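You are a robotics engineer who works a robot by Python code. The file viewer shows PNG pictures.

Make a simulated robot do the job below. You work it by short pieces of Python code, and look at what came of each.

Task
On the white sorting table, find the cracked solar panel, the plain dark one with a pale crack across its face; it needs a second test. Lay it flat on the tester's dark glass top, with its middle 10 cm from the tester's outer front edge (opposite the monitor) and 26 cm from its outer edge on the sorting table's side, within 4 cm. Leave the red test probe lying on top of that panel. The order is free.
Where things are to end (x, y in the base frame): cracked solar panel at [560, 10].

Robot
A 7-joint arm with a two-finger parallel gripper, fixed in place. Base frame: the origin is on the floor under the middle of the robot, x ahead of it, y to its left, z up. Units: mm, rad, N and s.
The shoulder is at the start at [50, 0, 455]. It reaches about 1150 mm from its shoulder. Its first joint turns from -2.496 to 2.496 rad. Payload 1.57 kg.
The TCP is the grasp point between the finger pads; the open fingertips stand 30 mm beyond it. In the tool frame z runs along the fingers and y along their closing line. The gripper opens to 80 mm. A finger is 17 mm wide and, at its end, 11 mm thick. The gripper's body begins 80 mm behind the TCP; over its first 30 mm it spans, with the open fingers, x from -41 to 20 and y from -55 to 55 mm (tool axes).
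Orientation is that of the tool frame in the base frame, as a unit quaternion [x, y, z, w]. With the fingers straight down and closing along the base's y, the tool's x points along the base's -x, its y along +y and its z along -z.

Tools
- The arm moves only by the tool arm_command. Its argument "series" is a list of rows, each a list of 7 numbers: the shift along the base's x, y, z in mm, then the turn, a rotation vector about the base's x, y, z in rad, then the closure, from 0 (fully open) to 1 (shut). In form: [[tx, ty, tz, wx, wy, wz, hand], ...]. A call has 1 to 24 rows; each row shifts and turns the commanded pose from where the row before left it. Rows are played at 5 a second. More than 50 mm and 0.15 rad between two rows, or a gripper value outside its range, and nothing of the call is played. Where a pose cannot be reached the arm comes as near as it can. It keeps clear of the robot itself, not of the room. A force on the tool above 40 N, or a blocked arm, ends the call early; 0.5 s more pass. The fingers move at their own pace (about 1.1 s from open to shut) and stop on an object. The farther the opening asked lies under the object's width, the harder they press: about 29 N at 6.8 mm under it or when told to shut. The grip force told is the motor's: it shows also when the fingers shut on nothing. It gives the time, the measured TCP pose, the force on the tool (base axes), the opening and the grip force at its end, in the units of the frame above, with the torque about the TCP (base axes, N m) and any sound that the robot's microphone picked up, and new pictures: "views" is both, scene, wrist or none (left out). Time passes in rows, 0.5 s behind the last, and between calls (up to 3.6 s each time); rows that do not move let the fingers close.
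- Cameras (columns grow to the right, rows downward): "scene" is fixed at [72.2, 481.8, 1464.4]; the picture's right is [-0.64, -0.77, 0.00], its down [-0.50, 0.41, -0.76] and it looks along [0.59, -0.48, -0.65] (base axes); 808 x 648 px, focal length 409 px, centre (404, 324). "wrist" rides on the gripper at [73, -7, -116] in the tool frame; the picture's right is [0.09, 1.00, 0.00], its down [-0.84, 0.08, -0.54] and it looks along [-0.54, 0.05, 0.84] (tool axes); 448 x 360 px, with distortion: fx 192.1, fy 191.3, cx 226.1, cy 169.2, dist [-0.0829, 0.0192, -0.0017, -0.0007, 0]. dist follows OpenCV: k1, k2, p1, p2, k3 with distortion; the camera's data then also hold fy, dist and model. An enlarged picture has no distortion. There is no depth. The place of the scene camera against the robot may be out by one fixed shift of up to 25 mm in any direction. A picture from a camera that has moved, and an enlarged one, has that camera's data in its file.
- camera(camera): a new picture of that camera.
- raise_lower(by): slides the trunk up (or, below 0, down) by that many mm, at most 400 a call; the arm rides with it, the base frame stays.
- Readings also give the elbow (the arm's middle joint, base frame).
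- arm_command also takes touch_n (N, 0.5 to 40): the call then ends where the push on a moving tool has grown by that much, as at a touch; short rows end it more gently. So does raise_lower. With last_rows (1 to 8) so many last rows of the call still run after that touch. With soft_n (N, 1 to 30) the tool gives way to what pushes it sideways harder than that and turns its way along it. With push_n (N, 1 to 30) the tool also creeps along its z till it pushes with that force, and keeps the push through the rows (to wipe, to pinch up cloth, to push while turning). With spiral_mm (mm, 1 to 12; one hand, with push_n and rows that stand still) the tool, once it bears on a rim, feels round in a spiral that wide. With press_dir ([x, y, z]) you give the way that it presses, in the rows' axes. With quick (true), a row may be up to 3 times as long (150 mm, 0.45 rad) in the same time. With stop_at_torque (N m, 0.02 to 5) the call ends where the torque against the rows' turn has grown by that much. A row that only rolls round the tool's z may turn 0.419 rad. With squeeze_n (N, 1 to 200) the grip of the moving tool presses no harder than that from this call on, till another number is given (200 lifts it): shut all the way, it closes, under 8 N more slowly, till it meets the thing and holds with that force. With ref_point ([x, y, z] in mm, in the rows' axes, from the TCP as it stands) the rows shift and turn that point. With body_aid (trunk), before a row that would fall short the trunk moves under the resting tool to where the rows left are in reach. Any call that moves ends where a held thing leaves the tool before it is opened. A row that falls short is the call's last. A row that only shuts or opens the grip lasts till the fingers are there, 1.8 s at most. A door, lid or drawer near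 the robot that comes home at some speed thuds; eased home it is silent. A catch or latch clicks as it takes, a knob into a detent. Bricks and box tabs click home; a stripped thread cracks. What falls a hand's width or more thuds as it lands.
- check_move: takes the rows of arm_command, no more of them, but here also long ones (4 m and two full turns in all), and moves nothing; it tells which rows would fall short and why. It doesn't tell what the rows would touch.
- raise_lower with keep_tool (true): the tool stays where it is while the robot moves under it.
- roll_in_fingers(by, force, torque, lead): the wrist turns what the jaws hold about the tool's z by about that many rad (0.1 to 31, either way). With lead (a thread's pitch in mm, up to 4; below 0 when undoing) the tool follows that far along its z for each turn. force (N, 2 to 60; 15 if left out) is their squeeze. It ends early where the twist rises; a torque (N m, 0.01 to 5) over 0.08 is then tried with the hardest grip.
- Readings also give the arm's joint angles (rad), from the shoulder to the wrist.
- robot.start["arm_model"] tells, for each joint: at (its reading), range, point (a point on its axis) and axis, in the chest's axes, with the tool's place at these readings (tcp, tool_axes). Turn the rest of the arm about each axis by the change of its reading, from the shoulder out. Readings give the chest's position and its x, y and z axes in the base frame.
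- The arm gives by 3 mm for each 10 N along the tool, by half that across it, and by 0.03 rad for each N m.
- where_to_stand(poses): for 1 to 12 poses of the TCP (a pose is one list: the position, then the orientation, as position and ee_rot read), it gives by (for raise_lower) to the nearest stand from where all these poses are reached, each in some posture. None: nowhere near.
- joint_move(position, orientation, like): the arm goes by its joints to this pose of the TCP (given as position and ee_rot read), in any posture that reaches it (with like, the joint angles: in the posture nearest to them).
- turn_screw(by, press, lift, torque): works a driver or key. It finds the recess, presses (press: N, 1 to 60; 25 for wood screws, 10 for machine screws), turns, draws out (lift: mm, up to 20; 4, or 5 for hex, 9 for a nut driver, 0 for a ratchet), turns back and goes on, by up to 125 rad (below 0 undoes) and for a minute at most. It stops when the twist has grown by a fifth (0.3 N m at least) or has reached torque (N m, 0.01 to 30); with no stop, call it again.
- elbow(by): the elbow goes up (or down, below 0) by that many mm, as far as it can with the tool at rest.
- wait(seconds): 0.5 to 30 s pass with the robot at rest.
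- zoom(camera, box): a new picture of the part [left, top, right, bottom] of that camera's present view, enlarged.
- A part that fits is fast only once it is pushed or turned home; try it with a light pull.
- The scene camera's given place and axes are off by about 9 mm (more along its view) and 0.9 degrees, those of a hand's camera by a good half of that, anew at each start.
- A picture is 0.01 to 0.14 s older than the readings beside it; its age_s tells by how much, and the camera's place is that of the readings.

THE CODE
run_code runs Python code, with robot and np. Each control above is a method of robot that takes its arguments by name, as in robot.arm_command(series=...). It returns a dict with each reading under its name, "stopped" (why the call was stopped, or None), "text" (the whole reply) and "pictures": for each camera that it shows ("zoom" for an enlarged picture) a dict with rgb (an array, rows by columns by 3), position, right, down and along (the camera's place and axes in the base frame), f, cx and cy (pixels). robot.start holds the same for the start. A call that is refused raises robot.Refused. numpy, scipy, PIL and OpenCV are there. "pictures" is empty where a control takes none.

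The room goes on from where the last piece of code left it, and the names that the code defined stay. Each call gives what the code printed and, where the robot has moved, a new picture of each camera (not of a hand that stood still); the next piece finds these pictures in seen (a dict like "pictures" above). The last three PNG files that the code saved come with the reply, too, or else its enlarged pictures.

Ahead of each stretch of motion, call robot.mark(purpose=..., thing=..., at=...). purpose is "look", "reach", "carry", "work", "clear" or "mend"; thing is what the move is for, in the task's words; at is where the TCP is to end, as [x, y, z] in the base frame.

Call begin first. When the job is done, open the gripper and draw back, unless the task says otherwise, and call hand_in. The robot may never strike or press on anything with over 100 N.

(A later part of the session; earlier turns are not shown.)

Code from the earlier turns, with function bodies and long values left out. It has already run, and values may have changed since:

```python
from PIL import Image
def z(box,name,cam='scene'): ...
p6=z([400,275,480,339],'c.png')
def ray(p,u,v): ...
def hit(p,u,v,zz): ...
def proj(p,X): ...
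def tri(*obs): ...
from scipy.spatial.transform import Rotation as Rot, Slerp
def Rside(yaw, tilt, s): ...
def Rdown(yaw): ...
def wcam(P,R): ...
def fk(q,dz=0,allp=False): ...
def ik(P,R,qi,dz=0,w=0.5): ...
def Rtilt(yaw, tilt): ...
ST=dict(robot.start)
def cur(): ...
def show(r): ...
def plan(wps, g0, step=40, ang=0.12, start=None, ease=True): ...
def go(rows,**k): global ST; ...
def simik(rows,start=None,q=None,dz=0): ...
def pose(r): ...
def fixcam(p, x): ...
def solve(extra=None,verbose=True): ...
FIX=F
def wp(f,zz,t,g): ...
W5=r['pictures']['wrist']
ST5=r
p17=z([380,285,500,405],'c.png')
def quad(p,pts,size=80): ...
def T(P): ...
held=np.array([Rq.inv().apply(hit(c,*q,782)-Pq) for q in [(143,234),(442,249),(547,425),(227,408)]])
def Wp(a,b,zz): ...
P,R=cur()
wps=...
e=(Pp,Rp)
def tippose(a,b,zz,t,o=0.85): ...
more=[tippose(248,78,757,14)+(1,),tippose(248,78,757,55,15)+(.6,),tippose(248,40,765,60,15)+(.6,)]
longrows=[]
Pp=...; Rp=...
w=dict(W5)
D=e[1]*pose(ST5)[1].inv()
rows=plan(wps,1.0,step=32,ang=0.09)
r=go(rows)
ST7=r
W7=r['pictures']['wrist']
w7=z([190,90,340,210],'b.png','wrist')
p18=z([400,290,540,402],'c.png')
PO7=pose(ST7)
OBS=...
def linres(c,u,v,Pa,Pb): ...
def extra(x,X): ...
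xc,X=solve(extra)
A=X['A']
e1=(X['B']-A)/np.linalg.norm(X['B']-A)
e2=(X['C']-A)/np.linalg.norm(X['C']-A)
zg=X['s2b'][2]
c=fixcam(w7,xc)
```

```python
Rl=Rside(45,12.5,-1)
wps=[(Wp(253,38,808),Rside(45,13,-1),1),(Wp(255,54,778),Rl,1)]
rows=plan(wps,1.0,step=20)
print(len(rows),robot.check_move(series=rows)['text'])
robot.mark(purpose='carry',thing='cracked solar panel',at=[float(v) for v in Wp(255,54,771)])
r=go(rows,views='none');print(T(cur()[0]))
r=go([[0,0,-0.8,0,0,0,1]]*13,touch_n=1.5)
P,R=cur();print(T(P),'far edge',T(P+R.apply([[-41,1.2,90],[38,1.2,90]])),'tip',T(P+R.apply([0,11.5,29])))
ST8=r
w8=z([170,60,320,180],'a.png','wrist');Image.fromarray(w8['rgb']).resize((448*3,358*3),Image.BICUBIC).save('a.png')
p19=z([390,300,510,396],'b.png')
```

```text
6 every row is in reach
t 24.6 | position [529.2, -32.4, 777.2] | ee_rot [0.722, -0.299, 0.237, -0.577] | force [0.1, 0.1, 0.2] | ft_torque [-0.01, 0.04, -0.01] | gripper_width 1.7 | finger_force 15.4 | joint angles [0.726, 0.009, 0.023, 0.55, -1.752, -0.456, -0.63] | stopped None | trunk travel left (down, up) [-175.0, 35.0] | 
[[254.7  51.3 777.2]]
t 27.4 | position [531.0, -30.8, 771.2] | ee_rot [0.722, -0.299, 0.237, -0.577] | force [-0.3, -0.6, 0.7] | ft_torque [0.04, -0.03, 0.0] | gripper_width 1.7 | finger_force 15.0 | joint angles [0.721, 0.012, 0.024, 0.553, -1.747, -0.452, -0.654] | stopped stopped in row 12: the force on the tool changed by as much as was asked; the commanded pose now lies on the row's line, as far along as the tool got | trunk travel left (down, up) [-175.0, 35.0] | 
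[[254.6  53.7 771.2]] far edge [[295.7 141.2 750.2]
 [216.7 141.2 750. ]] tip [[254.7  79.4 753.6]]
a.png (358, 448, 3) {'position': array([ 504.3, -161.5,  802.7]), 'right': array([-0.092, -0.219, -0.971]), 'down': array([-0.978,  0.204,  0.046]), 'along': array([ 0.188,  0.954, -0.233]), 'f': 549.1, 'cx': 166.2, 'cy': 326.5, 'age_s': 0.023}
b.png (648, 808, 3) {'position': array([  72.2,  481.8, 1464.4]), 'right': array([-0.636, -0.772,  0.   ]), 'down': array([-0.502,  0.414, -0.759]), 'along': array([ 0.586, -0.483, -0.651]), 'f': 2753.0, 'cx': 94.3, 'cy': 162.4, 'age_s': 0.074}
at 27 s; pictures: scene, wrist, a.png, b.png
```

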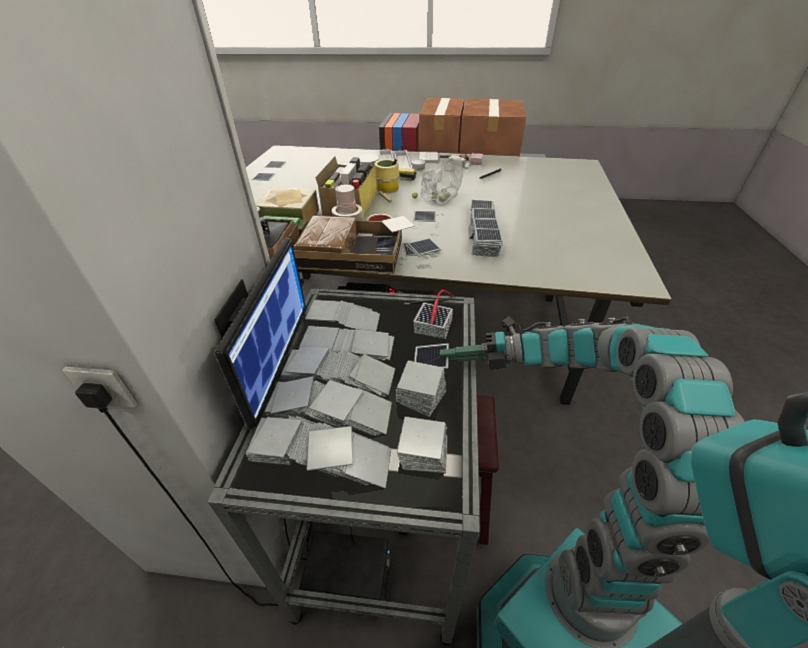

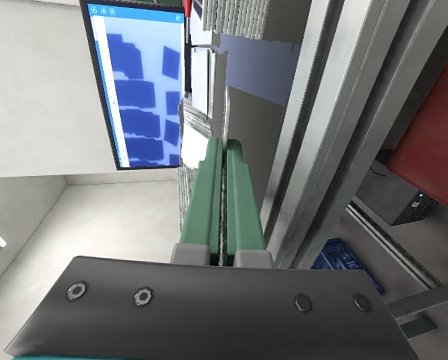

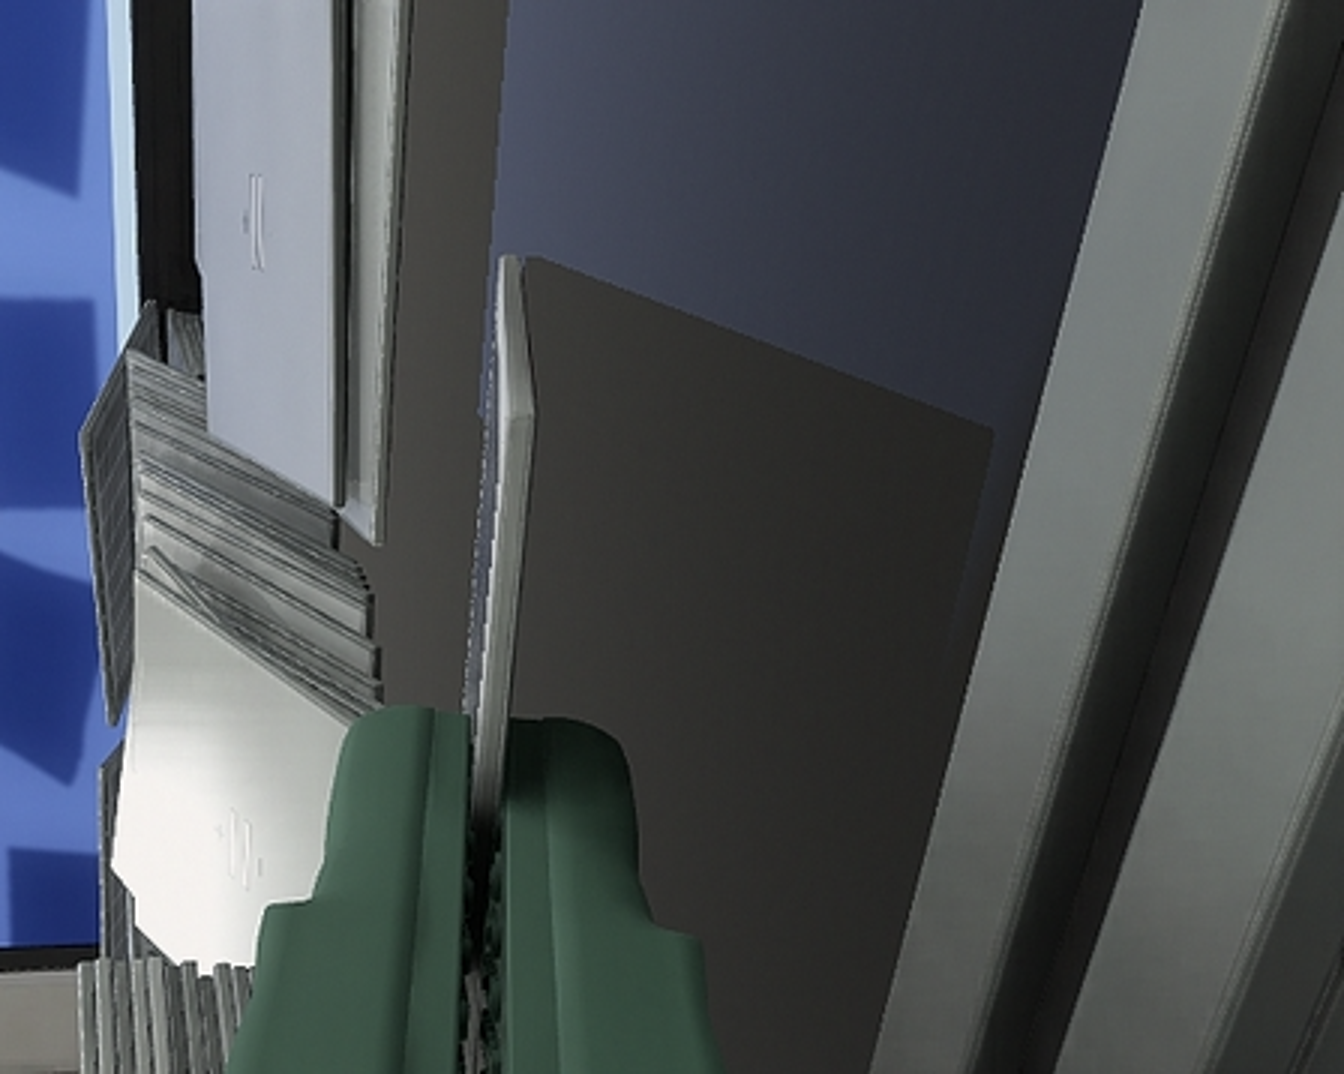

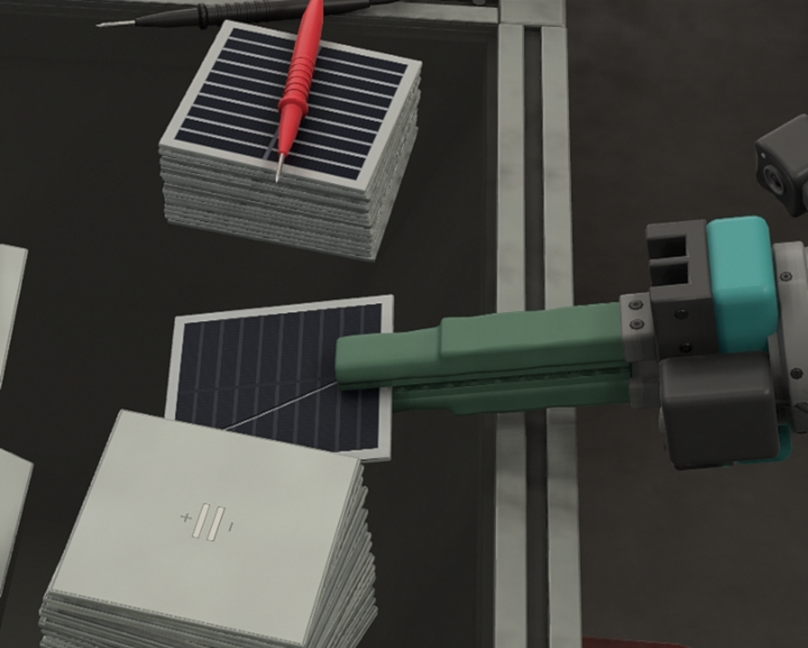

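```python
def rel(t,o,back,zc):
    R=Rside(45,t,-1)
    pad=R.apply([0,o/2,10]);cor=R.apply([0,o/2+11.5,30])
    return Wp(254.6,63.3-back-pad@e2,zc-cor[2]),R,1-o/80
seq=[rel(13.5,12,0,753),rel(16,19,0,753.5),rel(20,26,0,754),rel(26,32,0,754),rel(32,32,0,754),rel(38,32,0,754),rel(44,32,0,754),rel(49,32,1,753.5),rel(52,32,4,753),rel(53,32,8,753),rel(53,32,13,753),rel(53,32,18,753),rel(53,32,24,753),rel(53,32,30,754)]
def torows(seq,start=None):
    Pp,Rp=start or cur();out=[]
    for w in seq:
        out.append([float(v) for v in np.r_[w[0]-Pp,(w[1]*Rp.inv()).as_rotvec(),w[2]]]);Pp,Rp=w[0],w[1]
    return out
rows=[[0,0,0,0,0,0,0.93]]+torows(seq)
print(np.array(rows).round(2));print(robot.check_move(series=rows)['text'])
robot.mark(purpose='clear',thing='cracked solar panel',at=[float(v) for v in seq[-1][0]])
r=go(rows);ST9=r;W9=r['pictures']['wrist']
P,R=cur();print(T(P),T(seq[-1][0]),'corner',T(P+R.apply([0,27.5,30])))
Image.fromarray(W9['rgb']).resize((1344,1080),Image.BICUBIC).save('a.png')
p20=z([390,280,520,384],'b.png')
```

```text
[[ 0.    0.    0.    0.    0.    0.    0.93]
 [ 1.02  1.11  5.82 -0.01  0.01 -0.    0.85]
 [ 0.94  0.94  4.94 -0.03  0.03 -0.    0.76]
 [ 1.44  1.45  5.33 -0.05  0.05 -0.    0.68]
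 [ 2.1   2.11  4.58 -0.07  0.07  0.    0.6 ]
 [ 1.39  1.4   1.35 -0.07  0.07  0.    0.6 ]
 [ 1.39  1.4   0.92 -0.07  0.07 -0.    0.6 ]
 [ 1.38  1.38  0.48 -0.07  0.07 -0.    0.6 ]
 [ 0.42  0.42 -0.44 -0.06  0.06  0.    0.6 ]
 [-1.46 -1.46 -0.61 -0.04  0.04 -0.    0.6 ]
 [-2.6  -2.62 -0.06 -0.01  0.01  0.    0.6 ]
 [-3.53 -3.54  0.    0.    0.    0.    0.6 ]
 [-3.53 -3.54  0.    0.    0.    0.    0.6 ]
 [-4.23 -4.25  0.    0.    0.    0.    0.6 ]
 [-4.23 -4.25  1.    0.    0.    0.    0.6 ]]
every row is in reach
t 31.2 | position [521.9, -39.9, 793.4] | ee_rot [0.876, -0.36, 0.123, -0.295] | force [0.4, 0.9, 0.8] | ft_torque [-0.04, -0.01, 0.02] | gripper_width 32.1 | finger_force 0.1 | joint angles [0.869, -0.024, -0.278, 0.382, -1.93, -0.564, 0.012] | stopped None | trunk travel left (down, up) [-175.0, 35.0] | 
[[254.6  40.8 793.4]] [[254.6  40.3 794.5]] corner [[254.5  37.1 752.9]]
b.png (648, 808, 3) {'position': array([  72.2,  481.8, 1464.4]), 'right': array([-0.636, -0.772,  0.   ]), 'down': array([-0.502,  0.414, -0.759]), 'along': array([ 0.586, -0.483, -0.651]), 'f': 2541.3, 'cx': 87.0, 'cy': 274.3, 'age_s': 0.071}
at 31 s; pictures: scene, wrist, a.png, b.png
```

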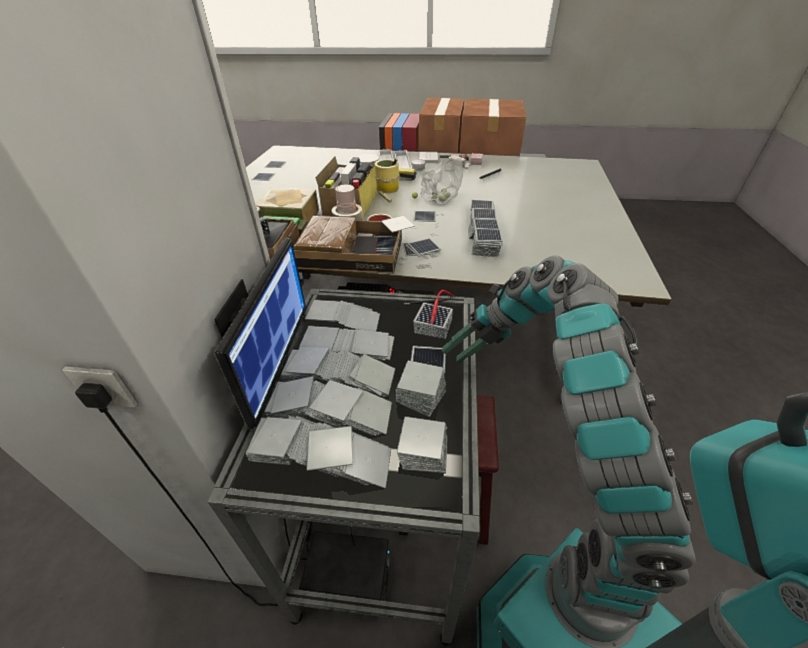

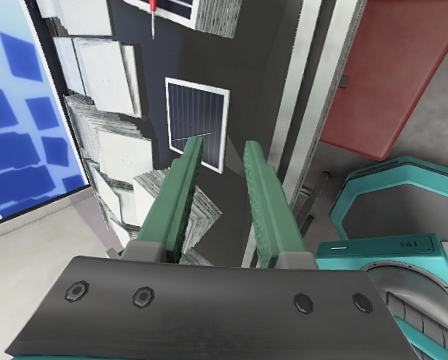

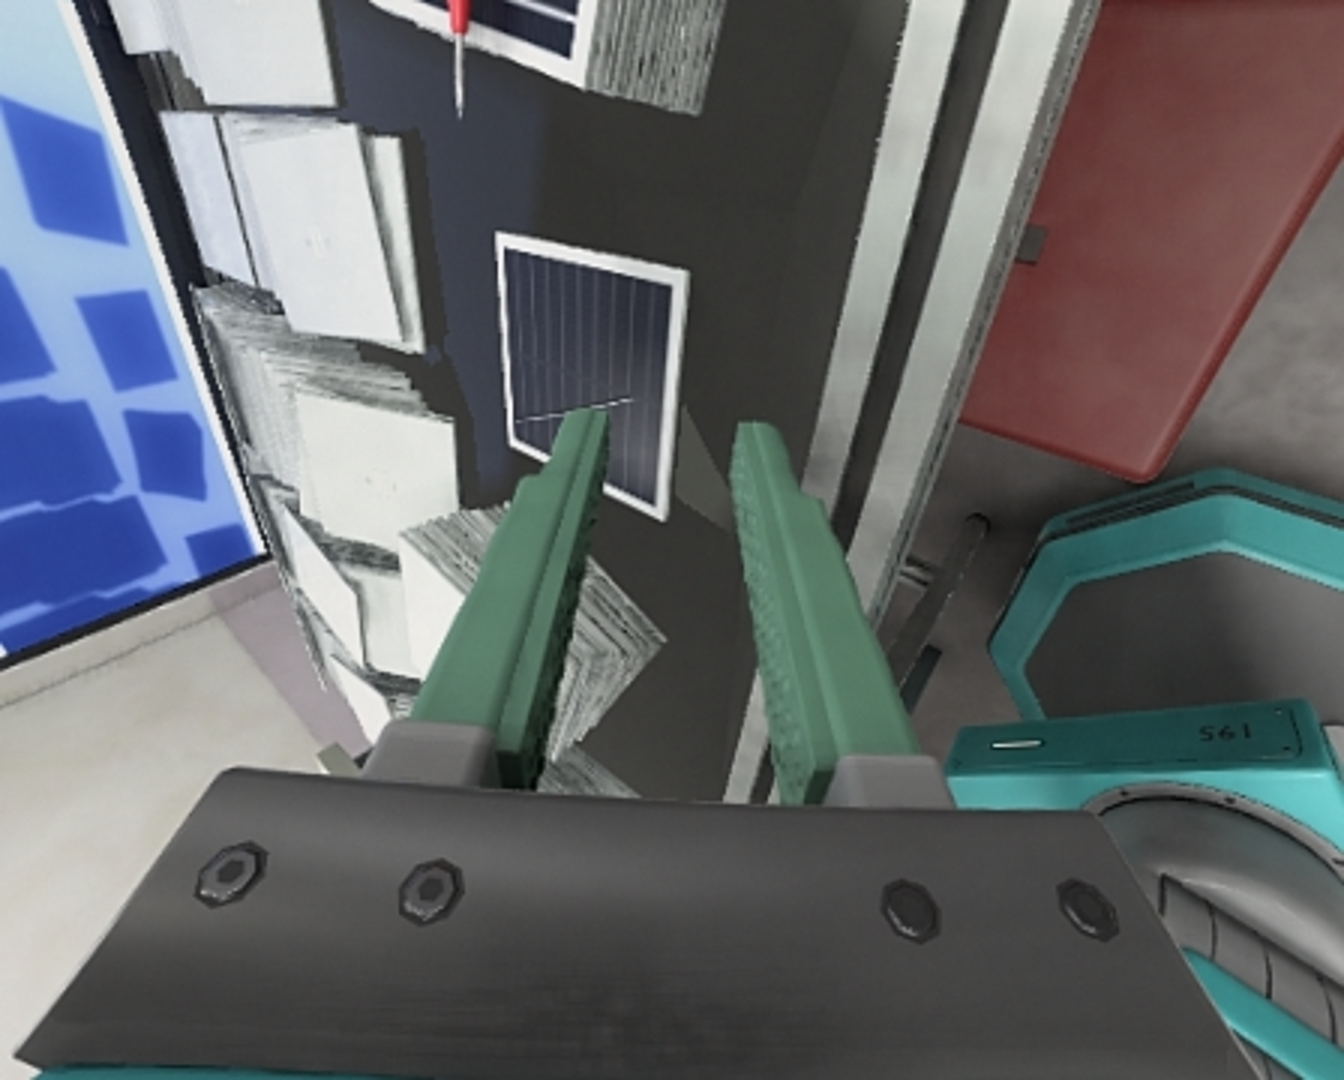

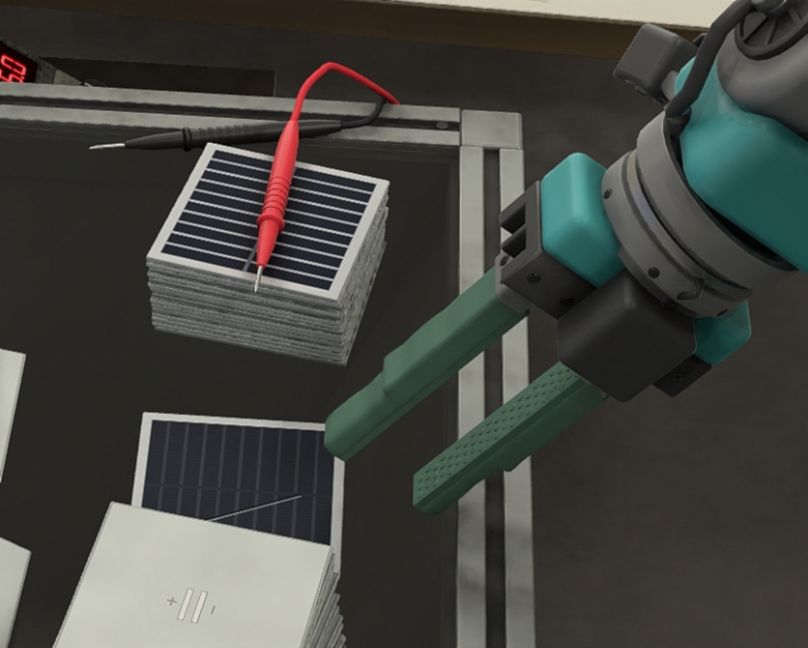

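```python
c=fixcam(W9,xc)
pn=np.array([hit(c,u/3,v/3,752.7) for u,v in((496,232),(689,270),(666,521),(508,445))])
print(T(pn),T(pn.mean(0)),pn.mean(0),[np.linalg.norm(pn[i]-pn[i-1]).round(1) for i in range(4)])
cs=fixcam(p20,xc);print(T(hit(cs,143,412,752.7)))
print('tip',tri((c,460/3,118/3),(cs,256,292),(fixcam(W7,xc),722/3,170/3)))
print('cone',tri((c,459/3,33/3),(cs,262,264),(fixcam(W7,xc),729/3,120/3)))
c6=fixcam(p6,xc)
for nme,q in dict(tip=(315,525),cone=(323,483),collar=(339,410),grip=(350,350),body=(362,300),tail=(376,248),l1=(390,200),apex=(436,156),l2=(545,217)).items():
    print(nme,T(hit(c6,*q,791)),T(hit(c6,*q,789)))
for nme,(a,b) in dict(collar=((317,408),(362,413)),grip=((332,360),(368,365)),body=((347,297),(380,303))).items():
    print(nme,np.linalg.norm(hit(c6,*a,790)-hit(c6,*b,790)))
print('black',T(hit(c6,45,290,755)),T(hit(c6,455,253,756)),'frame',T(hit(c6,545,222,750)))
```

```text
[[215.6 150.6 752.7]
 [214.6  69.8 752.7]
 [294.1  69.6 752.7]
 [295.7 151.3 752.7]] [[255.  110.3 752.7]] [570.683   9.617 752.7  ] [np.float64(80.1), np.float64(80.8), np.float64(79.5), np.float64(81.7)]
[[215.7 150.9 752.7]]
tip (array([620.164, -40.806, 791.64 ]), [0.19174991920606194, 0.10178843360522695, 0.22379361690173497])
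cone (array([630.58 , -53.296, 791.76 ]), [0.31844735809054453, 0.5754456231455275, 0.3779741443641224])
tip [[183.7 109.5 791. ]] [[181.4 109.5 789. ]]
cone [[168.  108.5 791. ]] [[165.6 108.5 789. ]]
collar [[139.7 106.2 791. ]] [[137.3 106.2 789. ]]
grip [[115.6 104.7 791. ]] [[113.1 104.8 789. ]]
body [[ 94.9 102.8 791. ]] [[ 92.3 102.8 789. ]]
tail [[ 72.5 100.3 791. ]] [[ 69.9 100.3 789. ]]
l1 [[ 51.3  97.6 791. ]] [[ 48.6  97.7 789. ]]
apex [[ 30.4  86.3 791. ]] [[ 27.7  86.3 789. ]]
l2 [[ 54.9  56.7 791. ]] [[ 52.2  56.6 789. ]]
collar 11.3123271684067
grip 9.238138029442325
body 8.751247920480905
black [[ 52.8 190.  755. ]] [[ 26.9  79.5 756. ]] frame [[  2.5  54.9 750. ]]
at 31 s; pictures: none, as the robot has not moved
```

```python
ax=Wp(184,109.5,0)-Wp(72,100.3,0);ax/=np.linalg.norm(ax)
yawQ=np.degrees(np.arctan2(-ax[1],-ax[0]));print(yawQ)
def Rprobe(yaw,t,lean=0):
    y_,tt=np.radians(yaw),np.radians(t);hh=np.array([np.cos(y_),np.sin(y_),0]);up=np.array([0,0,1.])
    zt=hh*np.cos(tt)-up*np.sin(tt);xt=hh*np.sin(tt)+up*np.cos(tt)
    return Rot.from_rotvec(hh*np.radians(lean))*Rot.from_matrix(np.c_[xt,np.cross(zt,xt),zt])
print(cur()[1].as_matrix(),Rprobe(yawQ,80).as_matrix())
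qn=np.array(ST['joint angles']);qn[4]=-0.3;qn[5]=0.6;qn[6]=-2.3;qn[0]=0.1
for dz in(0,35):
  for t in(90,85,80,75,70):
    R=Rprobe(yawQ,t);o=[]
    for up in(0,20,35):
        P=Wp(120,104.5,787+up)-R.apply([0,0,30]);o.append(round(ik(P,R,qn,dz,0.1)[1],1))
    P=Wp(120,104.5,787)-R.apply([0,0,30])
    print(dz,t,o,ik(P,R,qn,dz,0.1)[0],robot.where_to_stand(poses=[list(P)+list(R.as_quat()),list(P+[0,0,20])+list(R.as_quat())])['text'] if dz==0 else '')
print(ST['text'])
```

```text
-49.600795764807735
[[ 0.71  -0.559  0.428]
 [-0.704 -0.566  0.429]
 [ 0.003 -0.606 -0.796]] [[ 0.638 -0.762  0.113]
 [-0.75  -0.648 -0.132]
 [ 0.174 -0.    -0.985]]
0 90 [np.float64(53.4), np.float64(63.0), np.float64(70.4)] [ 0.128  0.179  0.007  0.109 -0.015  0.681 -2.42 ] by: None
0 85 [np.float64(38.1), np.float64(47.8), np.float64(55.2)] [ 0.088  0.18   0.009  0.101 -0.091  0.681 -2.424] by: None
0 80 [np.float64(22.8), np.float64(32.4), np.float64(39.8)] [ 0.048  0.182  0.01   0.093 -0.166  0.681 -2.428] by: None
0 75 [np.float64(7.4), np.float64(17.0), np.float64(24.3)] [ 0.009  0.186  0.01   0.084 -0.241  0.681 -2.431] by: None
0 70 [np.float64(0.0), np.float64(1.5), np.float64(8.8)] [ 0.122  0.174 -0.071  0.103 -0.142  0.654 -2.382] by: 0.0
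35 90 [np.float64(37.2), np.float64(46.3), np.float64(53.4)] [ 0.129  0.196  0.007  0.105 -0.014  0.681 -2.421] 
35 85 [np.float64(21.9), np.float64(31.1), np.float64(38.1)] [ 0.09   0.198  0.009  0.097 -0.087  0.681 -2.422] 
35 80 [np.float64(6.6), np.float64(15.7), np.float64(22.8)] [ 0.051  0.2    0.01   0.089 -0.16   0.681 -2.423] 
35 75 [np.float64(0.0), np.float64(0.4), np.float64(7.4)] [ 0.141  0.188 -0.062  0.109 -0.089  0.651 -2.382] 
35 70 [np.float64(0.0), np.float64(0.0), np.float64(0.0)] [ 0.14   0.168 -0.086  0.147 -0.107  0.601 -2.351] 
t: 31.2
position: [521.9, -39.9, 793.4]
ee_rot: [0.876, -0.36, 0.123, -0.295]
force: [0.4, 0.9, 0.8]
ft_torque: [-0.04, -0.01, 0.02]
gripper_width: 32.1
finger_force: 0.1
joint angles: [0.869, -0.024, -0.278, 0.382, -1.93, -0.564, 0.012]
elbow: [227.6, 1.9, 1021.2]
joints allow a turn about the tool's z of: [2.967, -3.316]
trunk travel left (down, up): [-175.0, 35.0]
chest position: [1.9, -0.4, 539.5]
chest axes: [[1.0, 0.0, -0.0008], [0.0, 1.0, -0.0008], [0.0008, 0.0008, 1.0]]
at 31 s; pictures: scene, wrist
```

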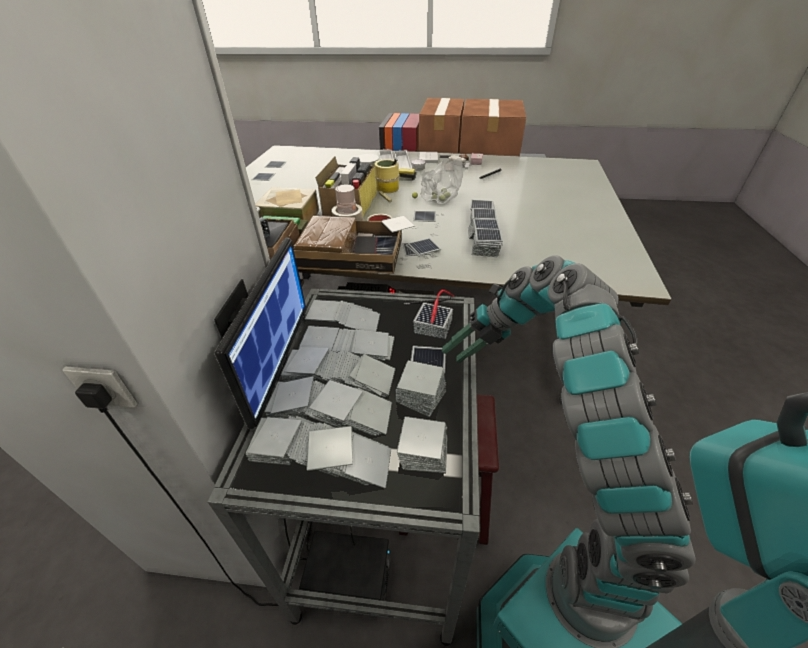

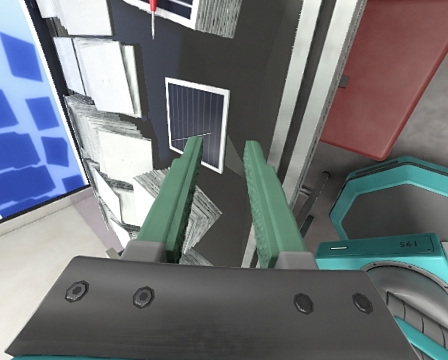

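```python
qc=np.array(ST['joint angles'])
for dz in(0,35):
 for lean in(0,-4,4):
  for t in(75,70,65,60):
    R=Rprobe(yawQ,t,lean);o=[]
    for up in(0,20):
        P=Wp(120,104.5,787+up)-R.apply([0,0,30]);qq,er=ik(P,R,np.array([0.5,0.1,-0.4,0.15,-2.7,-0.62,0.6]),dz,0.05);o.append(round(er,1))
    print(dz,lean,t,o,qq,'toolz',R.apply([0,0,1]))
for t in(70,65):
    R=Rprobe(yawQ,t)
    wps=[(Wp(230,60,835),Slerp([0,1],Rot.concatenate([cur()[1],R]))(0.4),.65),(Wp(120,104.5,805)-R.apply([0,0,30]),R,.65),(Wp(120,104.5,787)-R.apply([0,0,30]),R,.65)]
    rows=plan(wps,.6,step=30,ang=.1);print(t,len(rows),robot.check_move(series=rows)['text'])
```

```text
0 0 75 [np.float64(6.7), np.float64(14.8)] [ 0.494  0.201 -0.277  0.196 -2.862 -0.482  0.754] toolz [ 0.168 -0.197 -0.966]
0 0 70 [np.float64(0.0), np.float64(5.8)] [ 0.525  0.189 -0.312  0.202 -2.862 -0.463  0.767] toolz [ 0.222 -0.26  -0.94 ]
0 0 65 [np.float64(0.0), np.float64(0.0)] [ 0.619  0.197 -0.369  0.156 -2.86  -0.482  0.827] toolz [ 0.274 -0.322 -0.906]
0 0 60 [np.float64(0.0), np.float64(0.0)] [ 0.742  0.181 -0.451  0.133 -2.787 -0.476  0.872] toolz [ 0.324 -0.381 -0.866]
0 -4 75 [np.float64(18.0), np.float64(25.9)] [ 0.517  0.196 -0.302  0.2   -2.862 -0.487  0.745] toolz [ 0.116 -0.241 -0.964]
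0 -4 70 [np.float64(9.1), np.float64(16.9)] [ 0.546  0.184 -0.335  0.205 -2.862 -0.468  0.754] toolz [ 0.172 -0.303 -0.937]
0 -4 65 [np.float64(0.5), np.float64(8.0)] [ 0.573  0.172 -0.368  0.211 -2.862 -0.448  0.768] toolz [ 0.226 -0.363 -0.904]
0 -4 60 [np.float64(0.0), np.float64(0.0)] [ 0.633  0.169 -0.412  0.191 -2.862 -0.448  0.805] toolz [ 0.278 -0.42  -0.864]
0 4 75 [np.float64(0.0), np.float64(3.7)] [ 0.469  0.206 -0.251  0.193 -2.862 -0.478  0.761] toolz [ 0.219 -0.153 -0.964]
0 4 70 [np.float64(0.0), np.float64(0.0)] [ 0.597  0.204 -0.338  0.157 -2.8   -0.487  0.814] toolz [ 0.272 -0.218 -0.937]
0 4 65 [np.float64(0.0), np.float64(0.0)] [ 0.73   0.187 -0.426  0.134 -2.717 -0.48   0.862] toolz [ 0.322 -0.281 -0.904]
0 4 60 [np.float64(0.0), np.float64(0.0)] [ 0.824  0.182 -0.481  0.101 -2.711 -0.482  0.928] toolz [ 0.37  -0.342 -0.864]
35 0 75 [np.float64(0.0), np.float64(0.9)] [ 0.503  0.213 -0.293  0.201 -2.862 -0.471  0.768] toolz [ 0.168 -0.197 -0.966]
35 0 70 [np.float64(0.0), np.float64(0.0)] [ 0.654  0.211 -0.393  0.155 -2.785 -0.484  0.829] toolz [ 0.222 -0.26  -0.94 ]
35 0 65 [np.float64(0.0), np.float64(0.0)] [ 0.769  0.194 -0.471  0.133 -2.726 -0.478  0.877] toolz [ 0.274 -0.322 -0.906]
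35 0 60 [np.float64(0.0), np.float64(0.0)] [ 0.854  0.189 -0.521  0.101 -2.73  -0.48   0.94 ] toolz [ 0.324 -0.381 -0.866]
35 -4 75 [np.float64(5.2), np.float64(12.3)] [ 0.525  0.208 -0.318  0.204 -2.862 -0.475  0.761] toolz [ 0.116 -0.241 -0.964]
35 -4 70 [np.float64(0.0), np.float64(3.7)] [ 0.553  0.196 -0.353  0.211 -2.862 -0.456  0.774] toolz [ 0.172 -0.303 -0.937]
35 -4 65 [np.float64(0.0), np.float64(0.0)] [ 0.669  0.204 -0.421  0.155 -2.851 -0.48   0.842] toolz [ 0.226 -0.363 -0.904]
35 -4 60 [np.float64(0.0), np.float64(0.0)] [ 0.778  0.187 -0.494  0.133 -2.797 -0.474  0.887] toolz [ 0.278 -0.42  -0.864]
35 4 75 [np.float64(0.0), np.float64(0.0)] [ 0.641  0.217 -0.366  0.156 -2.717 -0.489  0.811] toolz [ 0.219 -0.153 -0.964]
35 4 70 [np.float64(0.0), np.float64(0.0)] [ 0.763  0.201 -0.449  0.132 -2.65  -0.482  0.863] toolz [ 0.272 -0.218 -0.937]
35 4 65 [np.float64(0.0), np.float64(0.0)] [ 0.851  0.198 -0.501  0.098 -2.656 -0.484  0.934] toolz [ 0.322 -0.281 -0.904]
35 4 60 [np.float64(0.0), np.float64(0.0)] [ 0.907  0.202 -0.532  0.066 -2.713 -0.489  1.002] toolz [ 0.37  -0.342 -0.864]
70 9 every row is in reach
65 9 every row is in reach
at 31 s; pictures: scene, wrist
```

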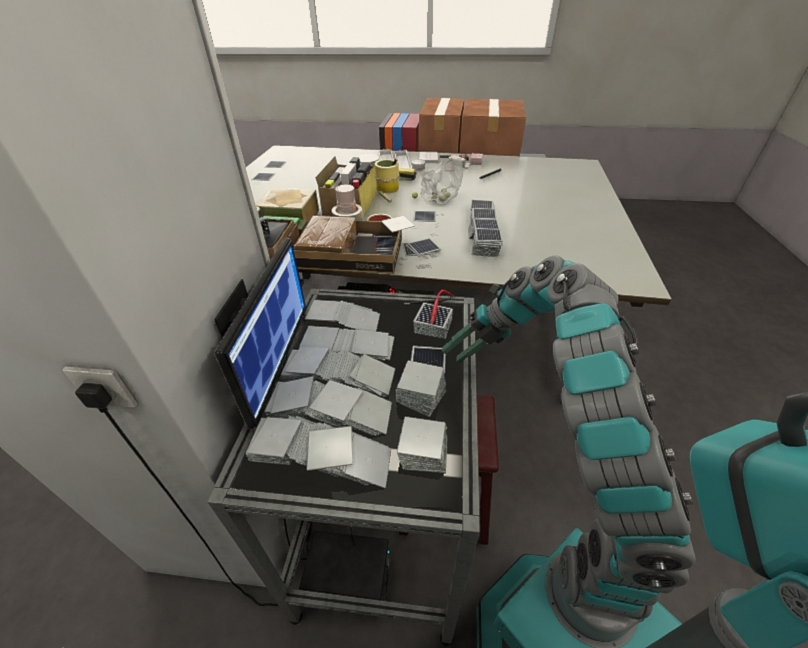

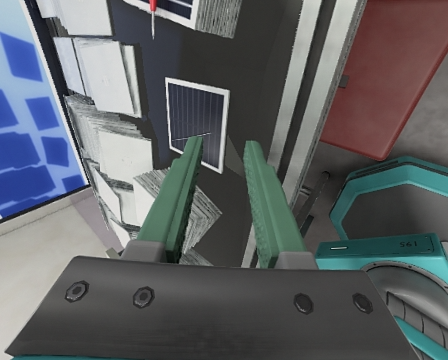

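```python
Rg=Rprobe(yawQ,72)
def gp(a,b,ztip,R=None):
    R=Rg if R is None else R
    return Wp(a,b,ztip)-R.apply([0,0,30])
robot.mark(purpose='reach',thing='red test probe',at=[float(v) for v in gp(118,104.3,788)])
r=robot.raise_lower(by=35);ST=r;show(r)
wps=[(Wp(215,65,842),Slerp([0,1],Rot.concatenate([cur()[1],Rg]))(0.5),.63),(gp(118,104.3,809),Rg,.65)]
rows=plan(wps,.6,step=25,ang=.09)
Pp,Rp=cur()
for rr in rows:
    Pp=Pp+rr[:3];Rp=Rot.from_rotvec(rr[3:6])*Rp
    print(T(Pp+Rp.apply([[-9,27,30],[-9,-27,30]])).ravel())
ck=robot.check_move(series=rows)['text'];print(ck)
if ck.startswith('every row'):
    r=go(rows);ST10=r;W10=r['pictures']['wrist']
    print(gp(118,104.3,809),(cur()[1]*Rg.inv()).as_rotvec())
    Image.fromarray(W10['rgb']).resize((1344,1080),Image.BICUBIC).save('a.png')
    w10=z([140,60,310,240],'b.png','wrist');Image.fromarray(w10['rgb']).resize((448*3,358*3),Image.BICUBIC).save('b.png')
    p21=z([390,270,490,350],'c.png')
```

```text
t 32.2 | position [520.5, -40.1, 827.6] | ee_rot [0.877, -0.362, 0.123, -0.293] | force [-0.8, 0.6, -0.3] | ft_torque [0.01, 0.03, 0.01] | gripper_width 32.1 | finger_force 0.1 | joint angles [0.864, -0.023, -0.272, 0.38, -1.943, -0.564, 0.019] | stopped None | trunk travel left (down, up) [-210.0, 0.0] | 
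[261.   37.  790.3 261.1  81.4 821. ]
[251.9  39.3 795.7 252.   86.1 822.7]
[240.2  42.7 800.2 240.   91.5 823.3]
[226.6  47.  803.2 226.1  97.5 822.3]
[211.4  52.  804.6 210.3 103.9 819.5]
[192.1  58.2 805.8 190.2 111.1 816.5]
[168.9  65.4 806.6 166.1 118.9 813. ]
[142.7  73.7 806.6 138.9 127.5 808.8]
[128.8  78.2 806.2 124.4 132.  806.2]
every row is in reach
t 35.6 | position [656.8, -83.6, 837.8] | ee_rot [0.897, -0.414, 0.142, 0.063] | force [-0.3, -0.1, 0.9] | ft_torque [0.01, -0.01, 0.02] | gripper_width 28.5 | finger_force 0.0 | joint angles [0.801, 0.209, -0.349, -0.002, -2.712, -0.682, 0.862] | stopped None | trunk travel left (down, up) [-210.0, 0.0] | 
[657.554 -84.102 837.532] [ 0.005 -0.002  0.002]
b.png (358, 448, 3) {'position': array([ 683.5, -105.7,  971.1]), 'right': array([-0.701, -0.713,  0.02 ]), 'down': array([-0.685,  0.681,  0.257]), 'along': array([-0.197,  0.167, -0.966]), 'f': 367.8, 'cx': 225.8, 'cy': 217.9, 'age_s': 0.022}
c.png (648, 808, 3) {'position': array([  72.2,  481.8, 1464.4]), 'right': array([-0.636, -0.772,  0.   ]), 'down': array([-0.502,  0.414, -0.759]), 'along': array([ 0.586, -0.483, -0.651]), 'f': 3303.6, 'cx': 113.1, 'cy': 437.1, 'age_s': 0.106}
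at 36 s; pictures: scene, wrist, a.png, b.png, c.png
```

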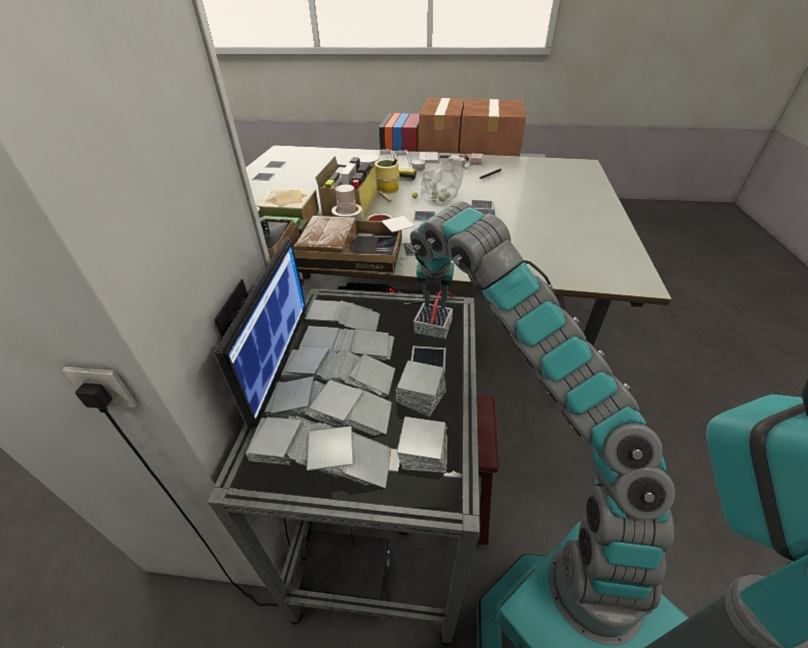

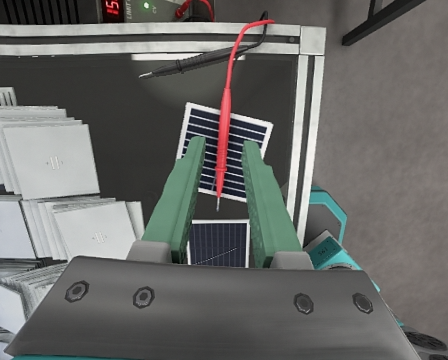

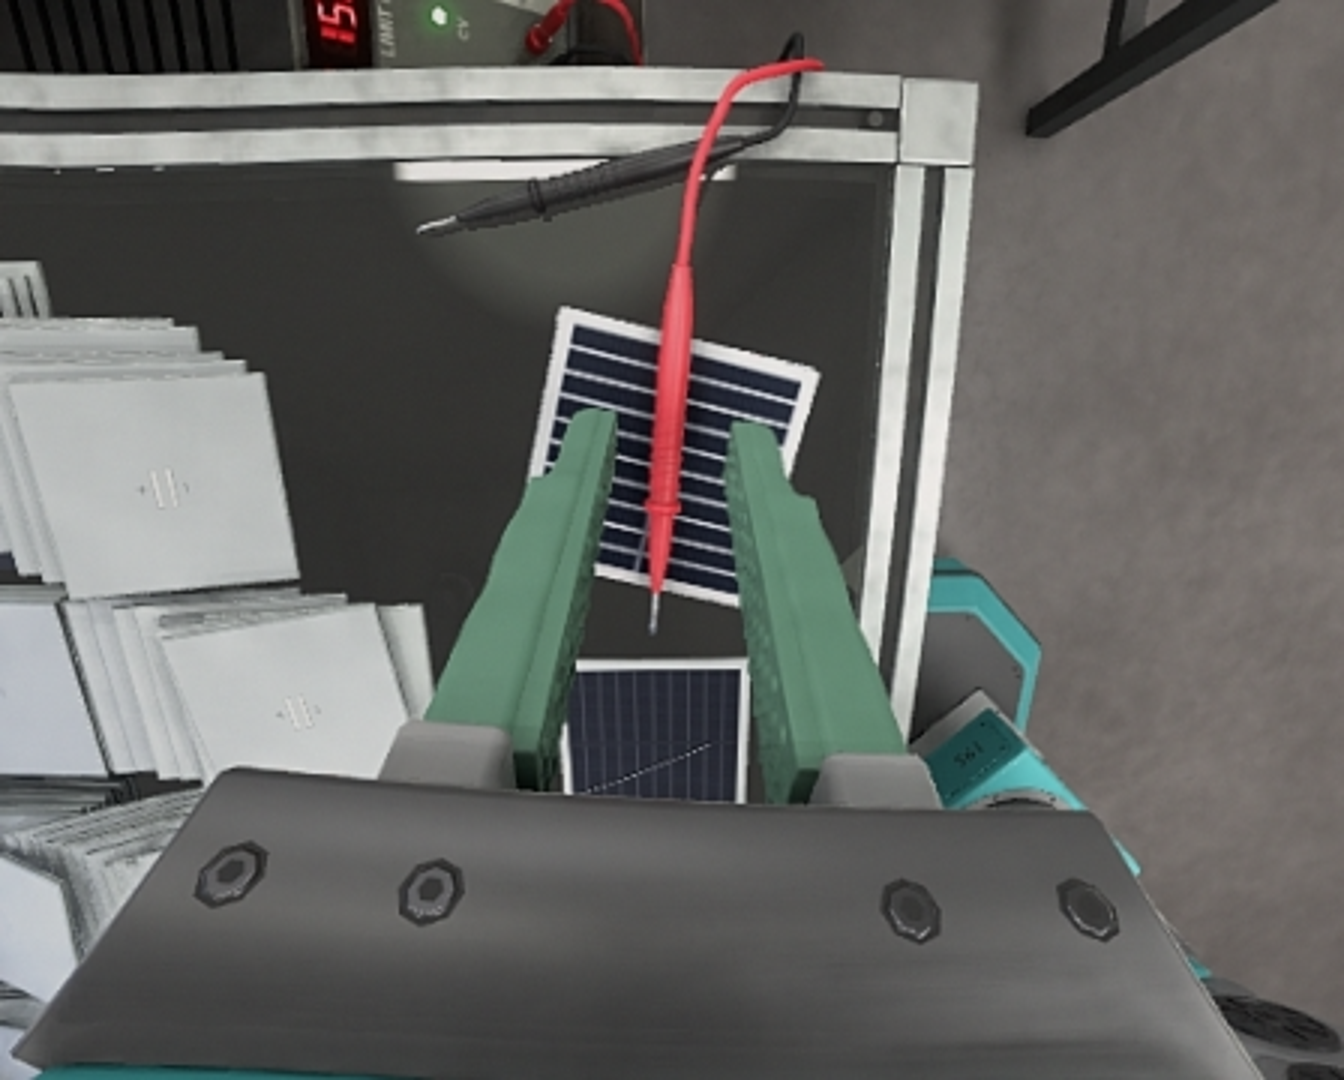

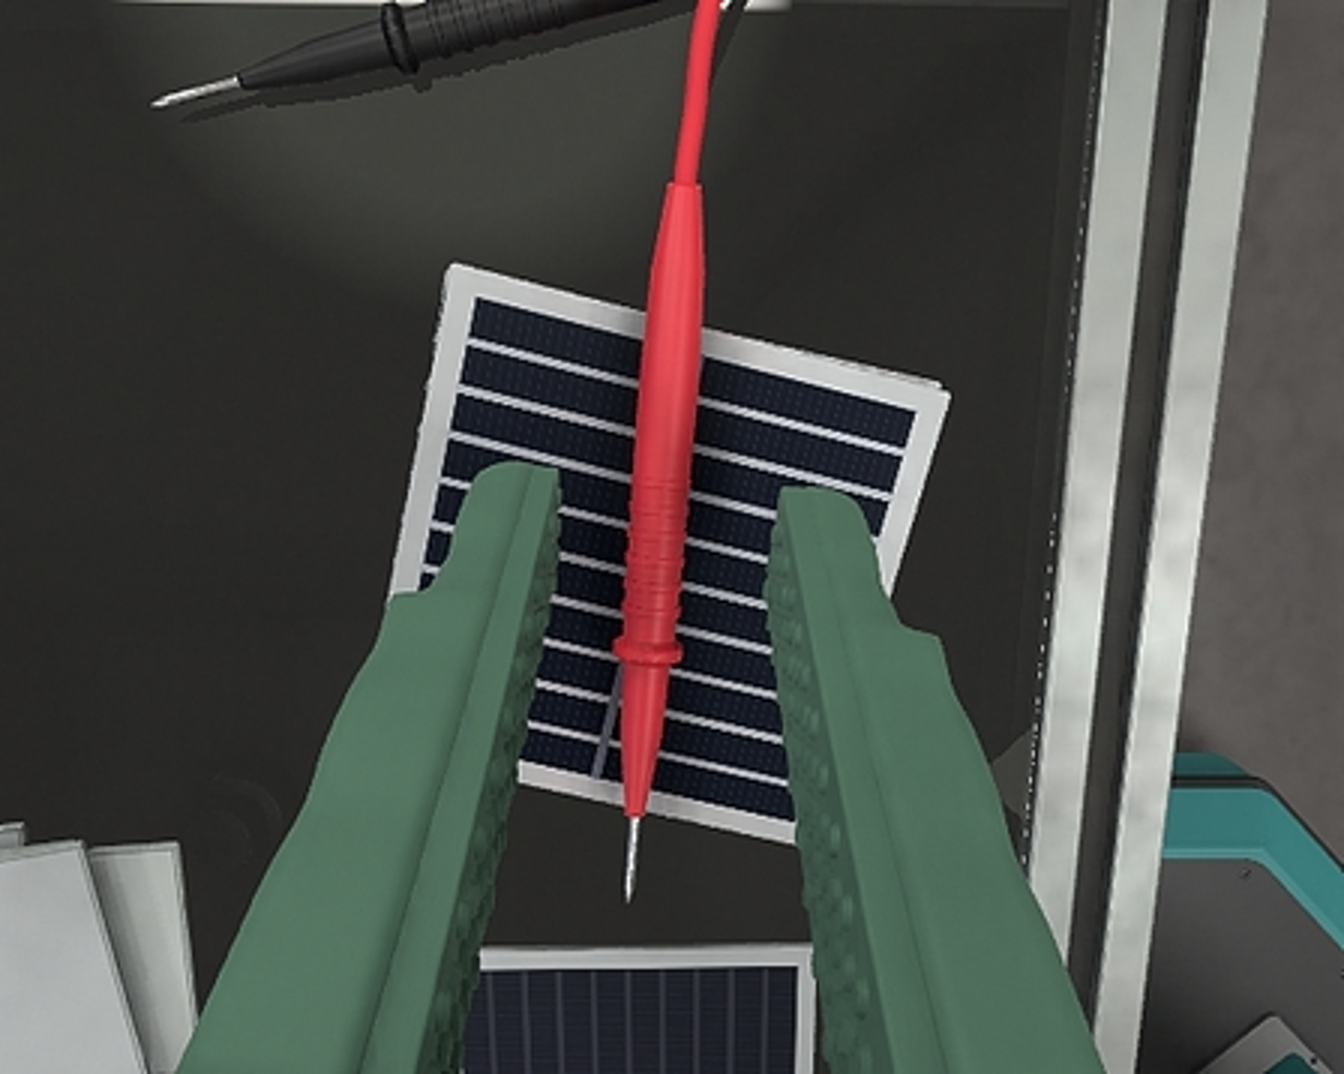

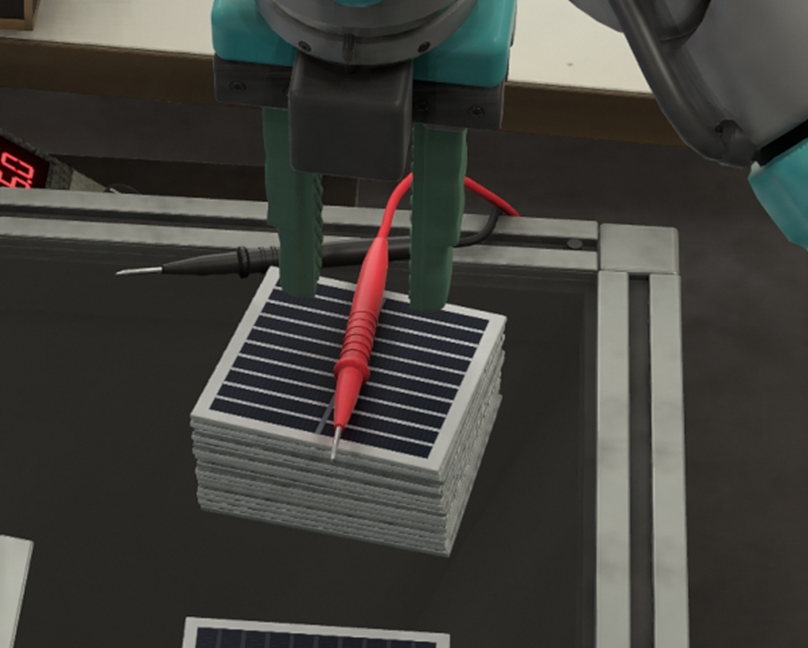

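```python
c=fixcam(w10,xc);c6=fixcam(p6,xc);cW=fixcam(W10,xc)
for nme,a,b in (('stack fl',(451,262),(238,283)),('stack fr',(950,392),(531,345)),('tip',(628,902),(315,525)),('cone',(635,816),(323,483)),('collar',(648,653),(339,410)),('tail',(685,184),(376,248))):
    Xp,er=tri((c,a[0]/3,a[1]/3),(c6,*b));print(nme,T(Xp),np.round(er,1))
for nme,a,b in (('apex',(735,85),(436,156)),('A',(977,84),(747,235)),('blacktip',(417,233),(45,290)),('blackcollar',(540,200),(204,276))):
    Xp,er=tri((cW,a[0]/3,a[1]/3),(c6,*b));print(nme,T(Xp),np.round(er,1))
print('dia',np.linalg.norm(hit(c,636/3,430/3,789)-hit(c,695/3,434/3,789)),np.linalg.norm(hit(c,626/3,570/3,789)-hit(c,685/3,574/3,789)),np.linalg.norm(hit(c,613/3,650/3,789)-hit(c,683/3,655/3,789)))
P,R=cur();print(T(P+R.apply([[0,0,30],[-8.5,0,30],[8.5,0,30]])))
for u,v in((550,467),(785,487)):
    o,d=ray(c,u/3,v/3);o=R.inv().apply(o-P);d=R.inv().apply(d);print(o+d*(30-o[2])/d[2])
```

```text
stack fl [[ 81.4 136.5 783.9]] [1. 1.]
stack fr [[100.3  59.1 783.8]] [0.2 0.2]
tip [[184.7 110.2 791.9]] [0.7 0.7]
cone [[169.1 109.  792. ]] [0.6 0.6]
collar [[141.1 106.7 792.1]] [0.6 0.6]
tail [[ 70.8 101.1 789.6]] [0.7 0.7]
apex [[ 20.4  86.6 783.6]] [0.3 0.3]
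A [[  1.5  -0.8 748.4]] [0.5 0.5]
blacktip [[ 54.5 190.1 756.6]] [0.4 0.4]
blackcollar [[ 44.7 147.7 756.9]] [0.6 0.6]
dia 9.167353069238537 9.45439419349221 11.42488784599635
[[119.  104.4 809.2]
 [127.1 105.  806.6]
 [110.9 103.7 811.9]]
[  7.947 -16.681  30.   ]
[ 7.91  15.446 30.   ]
at 36 s; pictures: none, as the robot has not moved
```

```python
robot.mark(purpose='reach',thing='red test probe',at=[float(v) for v in gp(118,104.3,788)])
rows=[[0,0,-5,0,0,0,.68],[0,0,-5,0,0,0,.72],[0,0,-5,0,0,0,.75],[0,0,-3,0,0,0,.75],[0,0,-2,0,0,0,.75],[0,0,-1,0,0,0,.75]]
r=go(rows,touch_n=3,views='none')
P,R=cur();print(T(P+R.apply([[0,0,30],[-8.5,0,30]])))
if abs((P+R.apply([0,0,30]))[2]-788)<2:
    r=go([[0,0,0,0,0,0,1]],squeeze_n=12)
    ST11=r
w11=z([140,60,310,240],'a.png','wrist');Image.fromarray(w11['rgb']).resize((448*2,358*2),Image.BICUBIC).save('a.png')
p22=z([390,270,490,350],'b.png')
```

```text
t 37.3 | position [657.9, -82.9, 817.3] | ee_rot [0.897, -0.415, 0.141, 0.064] | force [-0.3, 0.1, 0.8] | ft_torque [-0.02, 0.0, -0.01] | gripper_width 20.4 | finger_force 0.1 | joint angles [0.785, 0.182, -0.358, 0.054, -2.688, -0.637, 0.817] | stopped None | trunk travel left (down, up) [-210.0, 0.0] | 
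[[118.8 105.6 788.7]
 [126.8 106.2 786.1]]
t 38.9 | position [657.1, -82.7, 817.2] | ee_rot [0.897, -0.414, 0.142, 0.062] | force [-0.3, -0.5, -0.1] | ft_torque [0.0, 0.0, 0.01] | gripper_width 8.2 | finger_force 12.5 | joint angles [0.784, 0.178, -0.358, 0.058, -2.681, -0.634, 0.812] | stopped None | trunk travel left (down, up) [-210.0, 0.0] | 
a.png (358, 448, 3) {'position': array([ 684.4, -104.9,  948.8]), 'right': array([-0.7  , -0.714,  0.022]), 'down': array([-0.686,  0.681,  0.258]), 'along': array([-0.199,  0.166, -0.966]), 'f': 367.8, 'cx': 225.8, 'cy': 217.9, 'age_s': 0.051}
b.png (648, 808, 3) {'position': array([  72.2,  481.8, 1464.4]), 'right': array([-0.636, -0.772,  0.   ]), 'down': array([-0.502,  0.414, -0.759]), 'along': array([ 0.586, -0.483, -0.651]), 'f': 3303.6, 'cx': 113.1, 'cy': 437.1, 'age_s': 0.101}
at 39 s; pictures: scene, wrist, a.png, b.png
```

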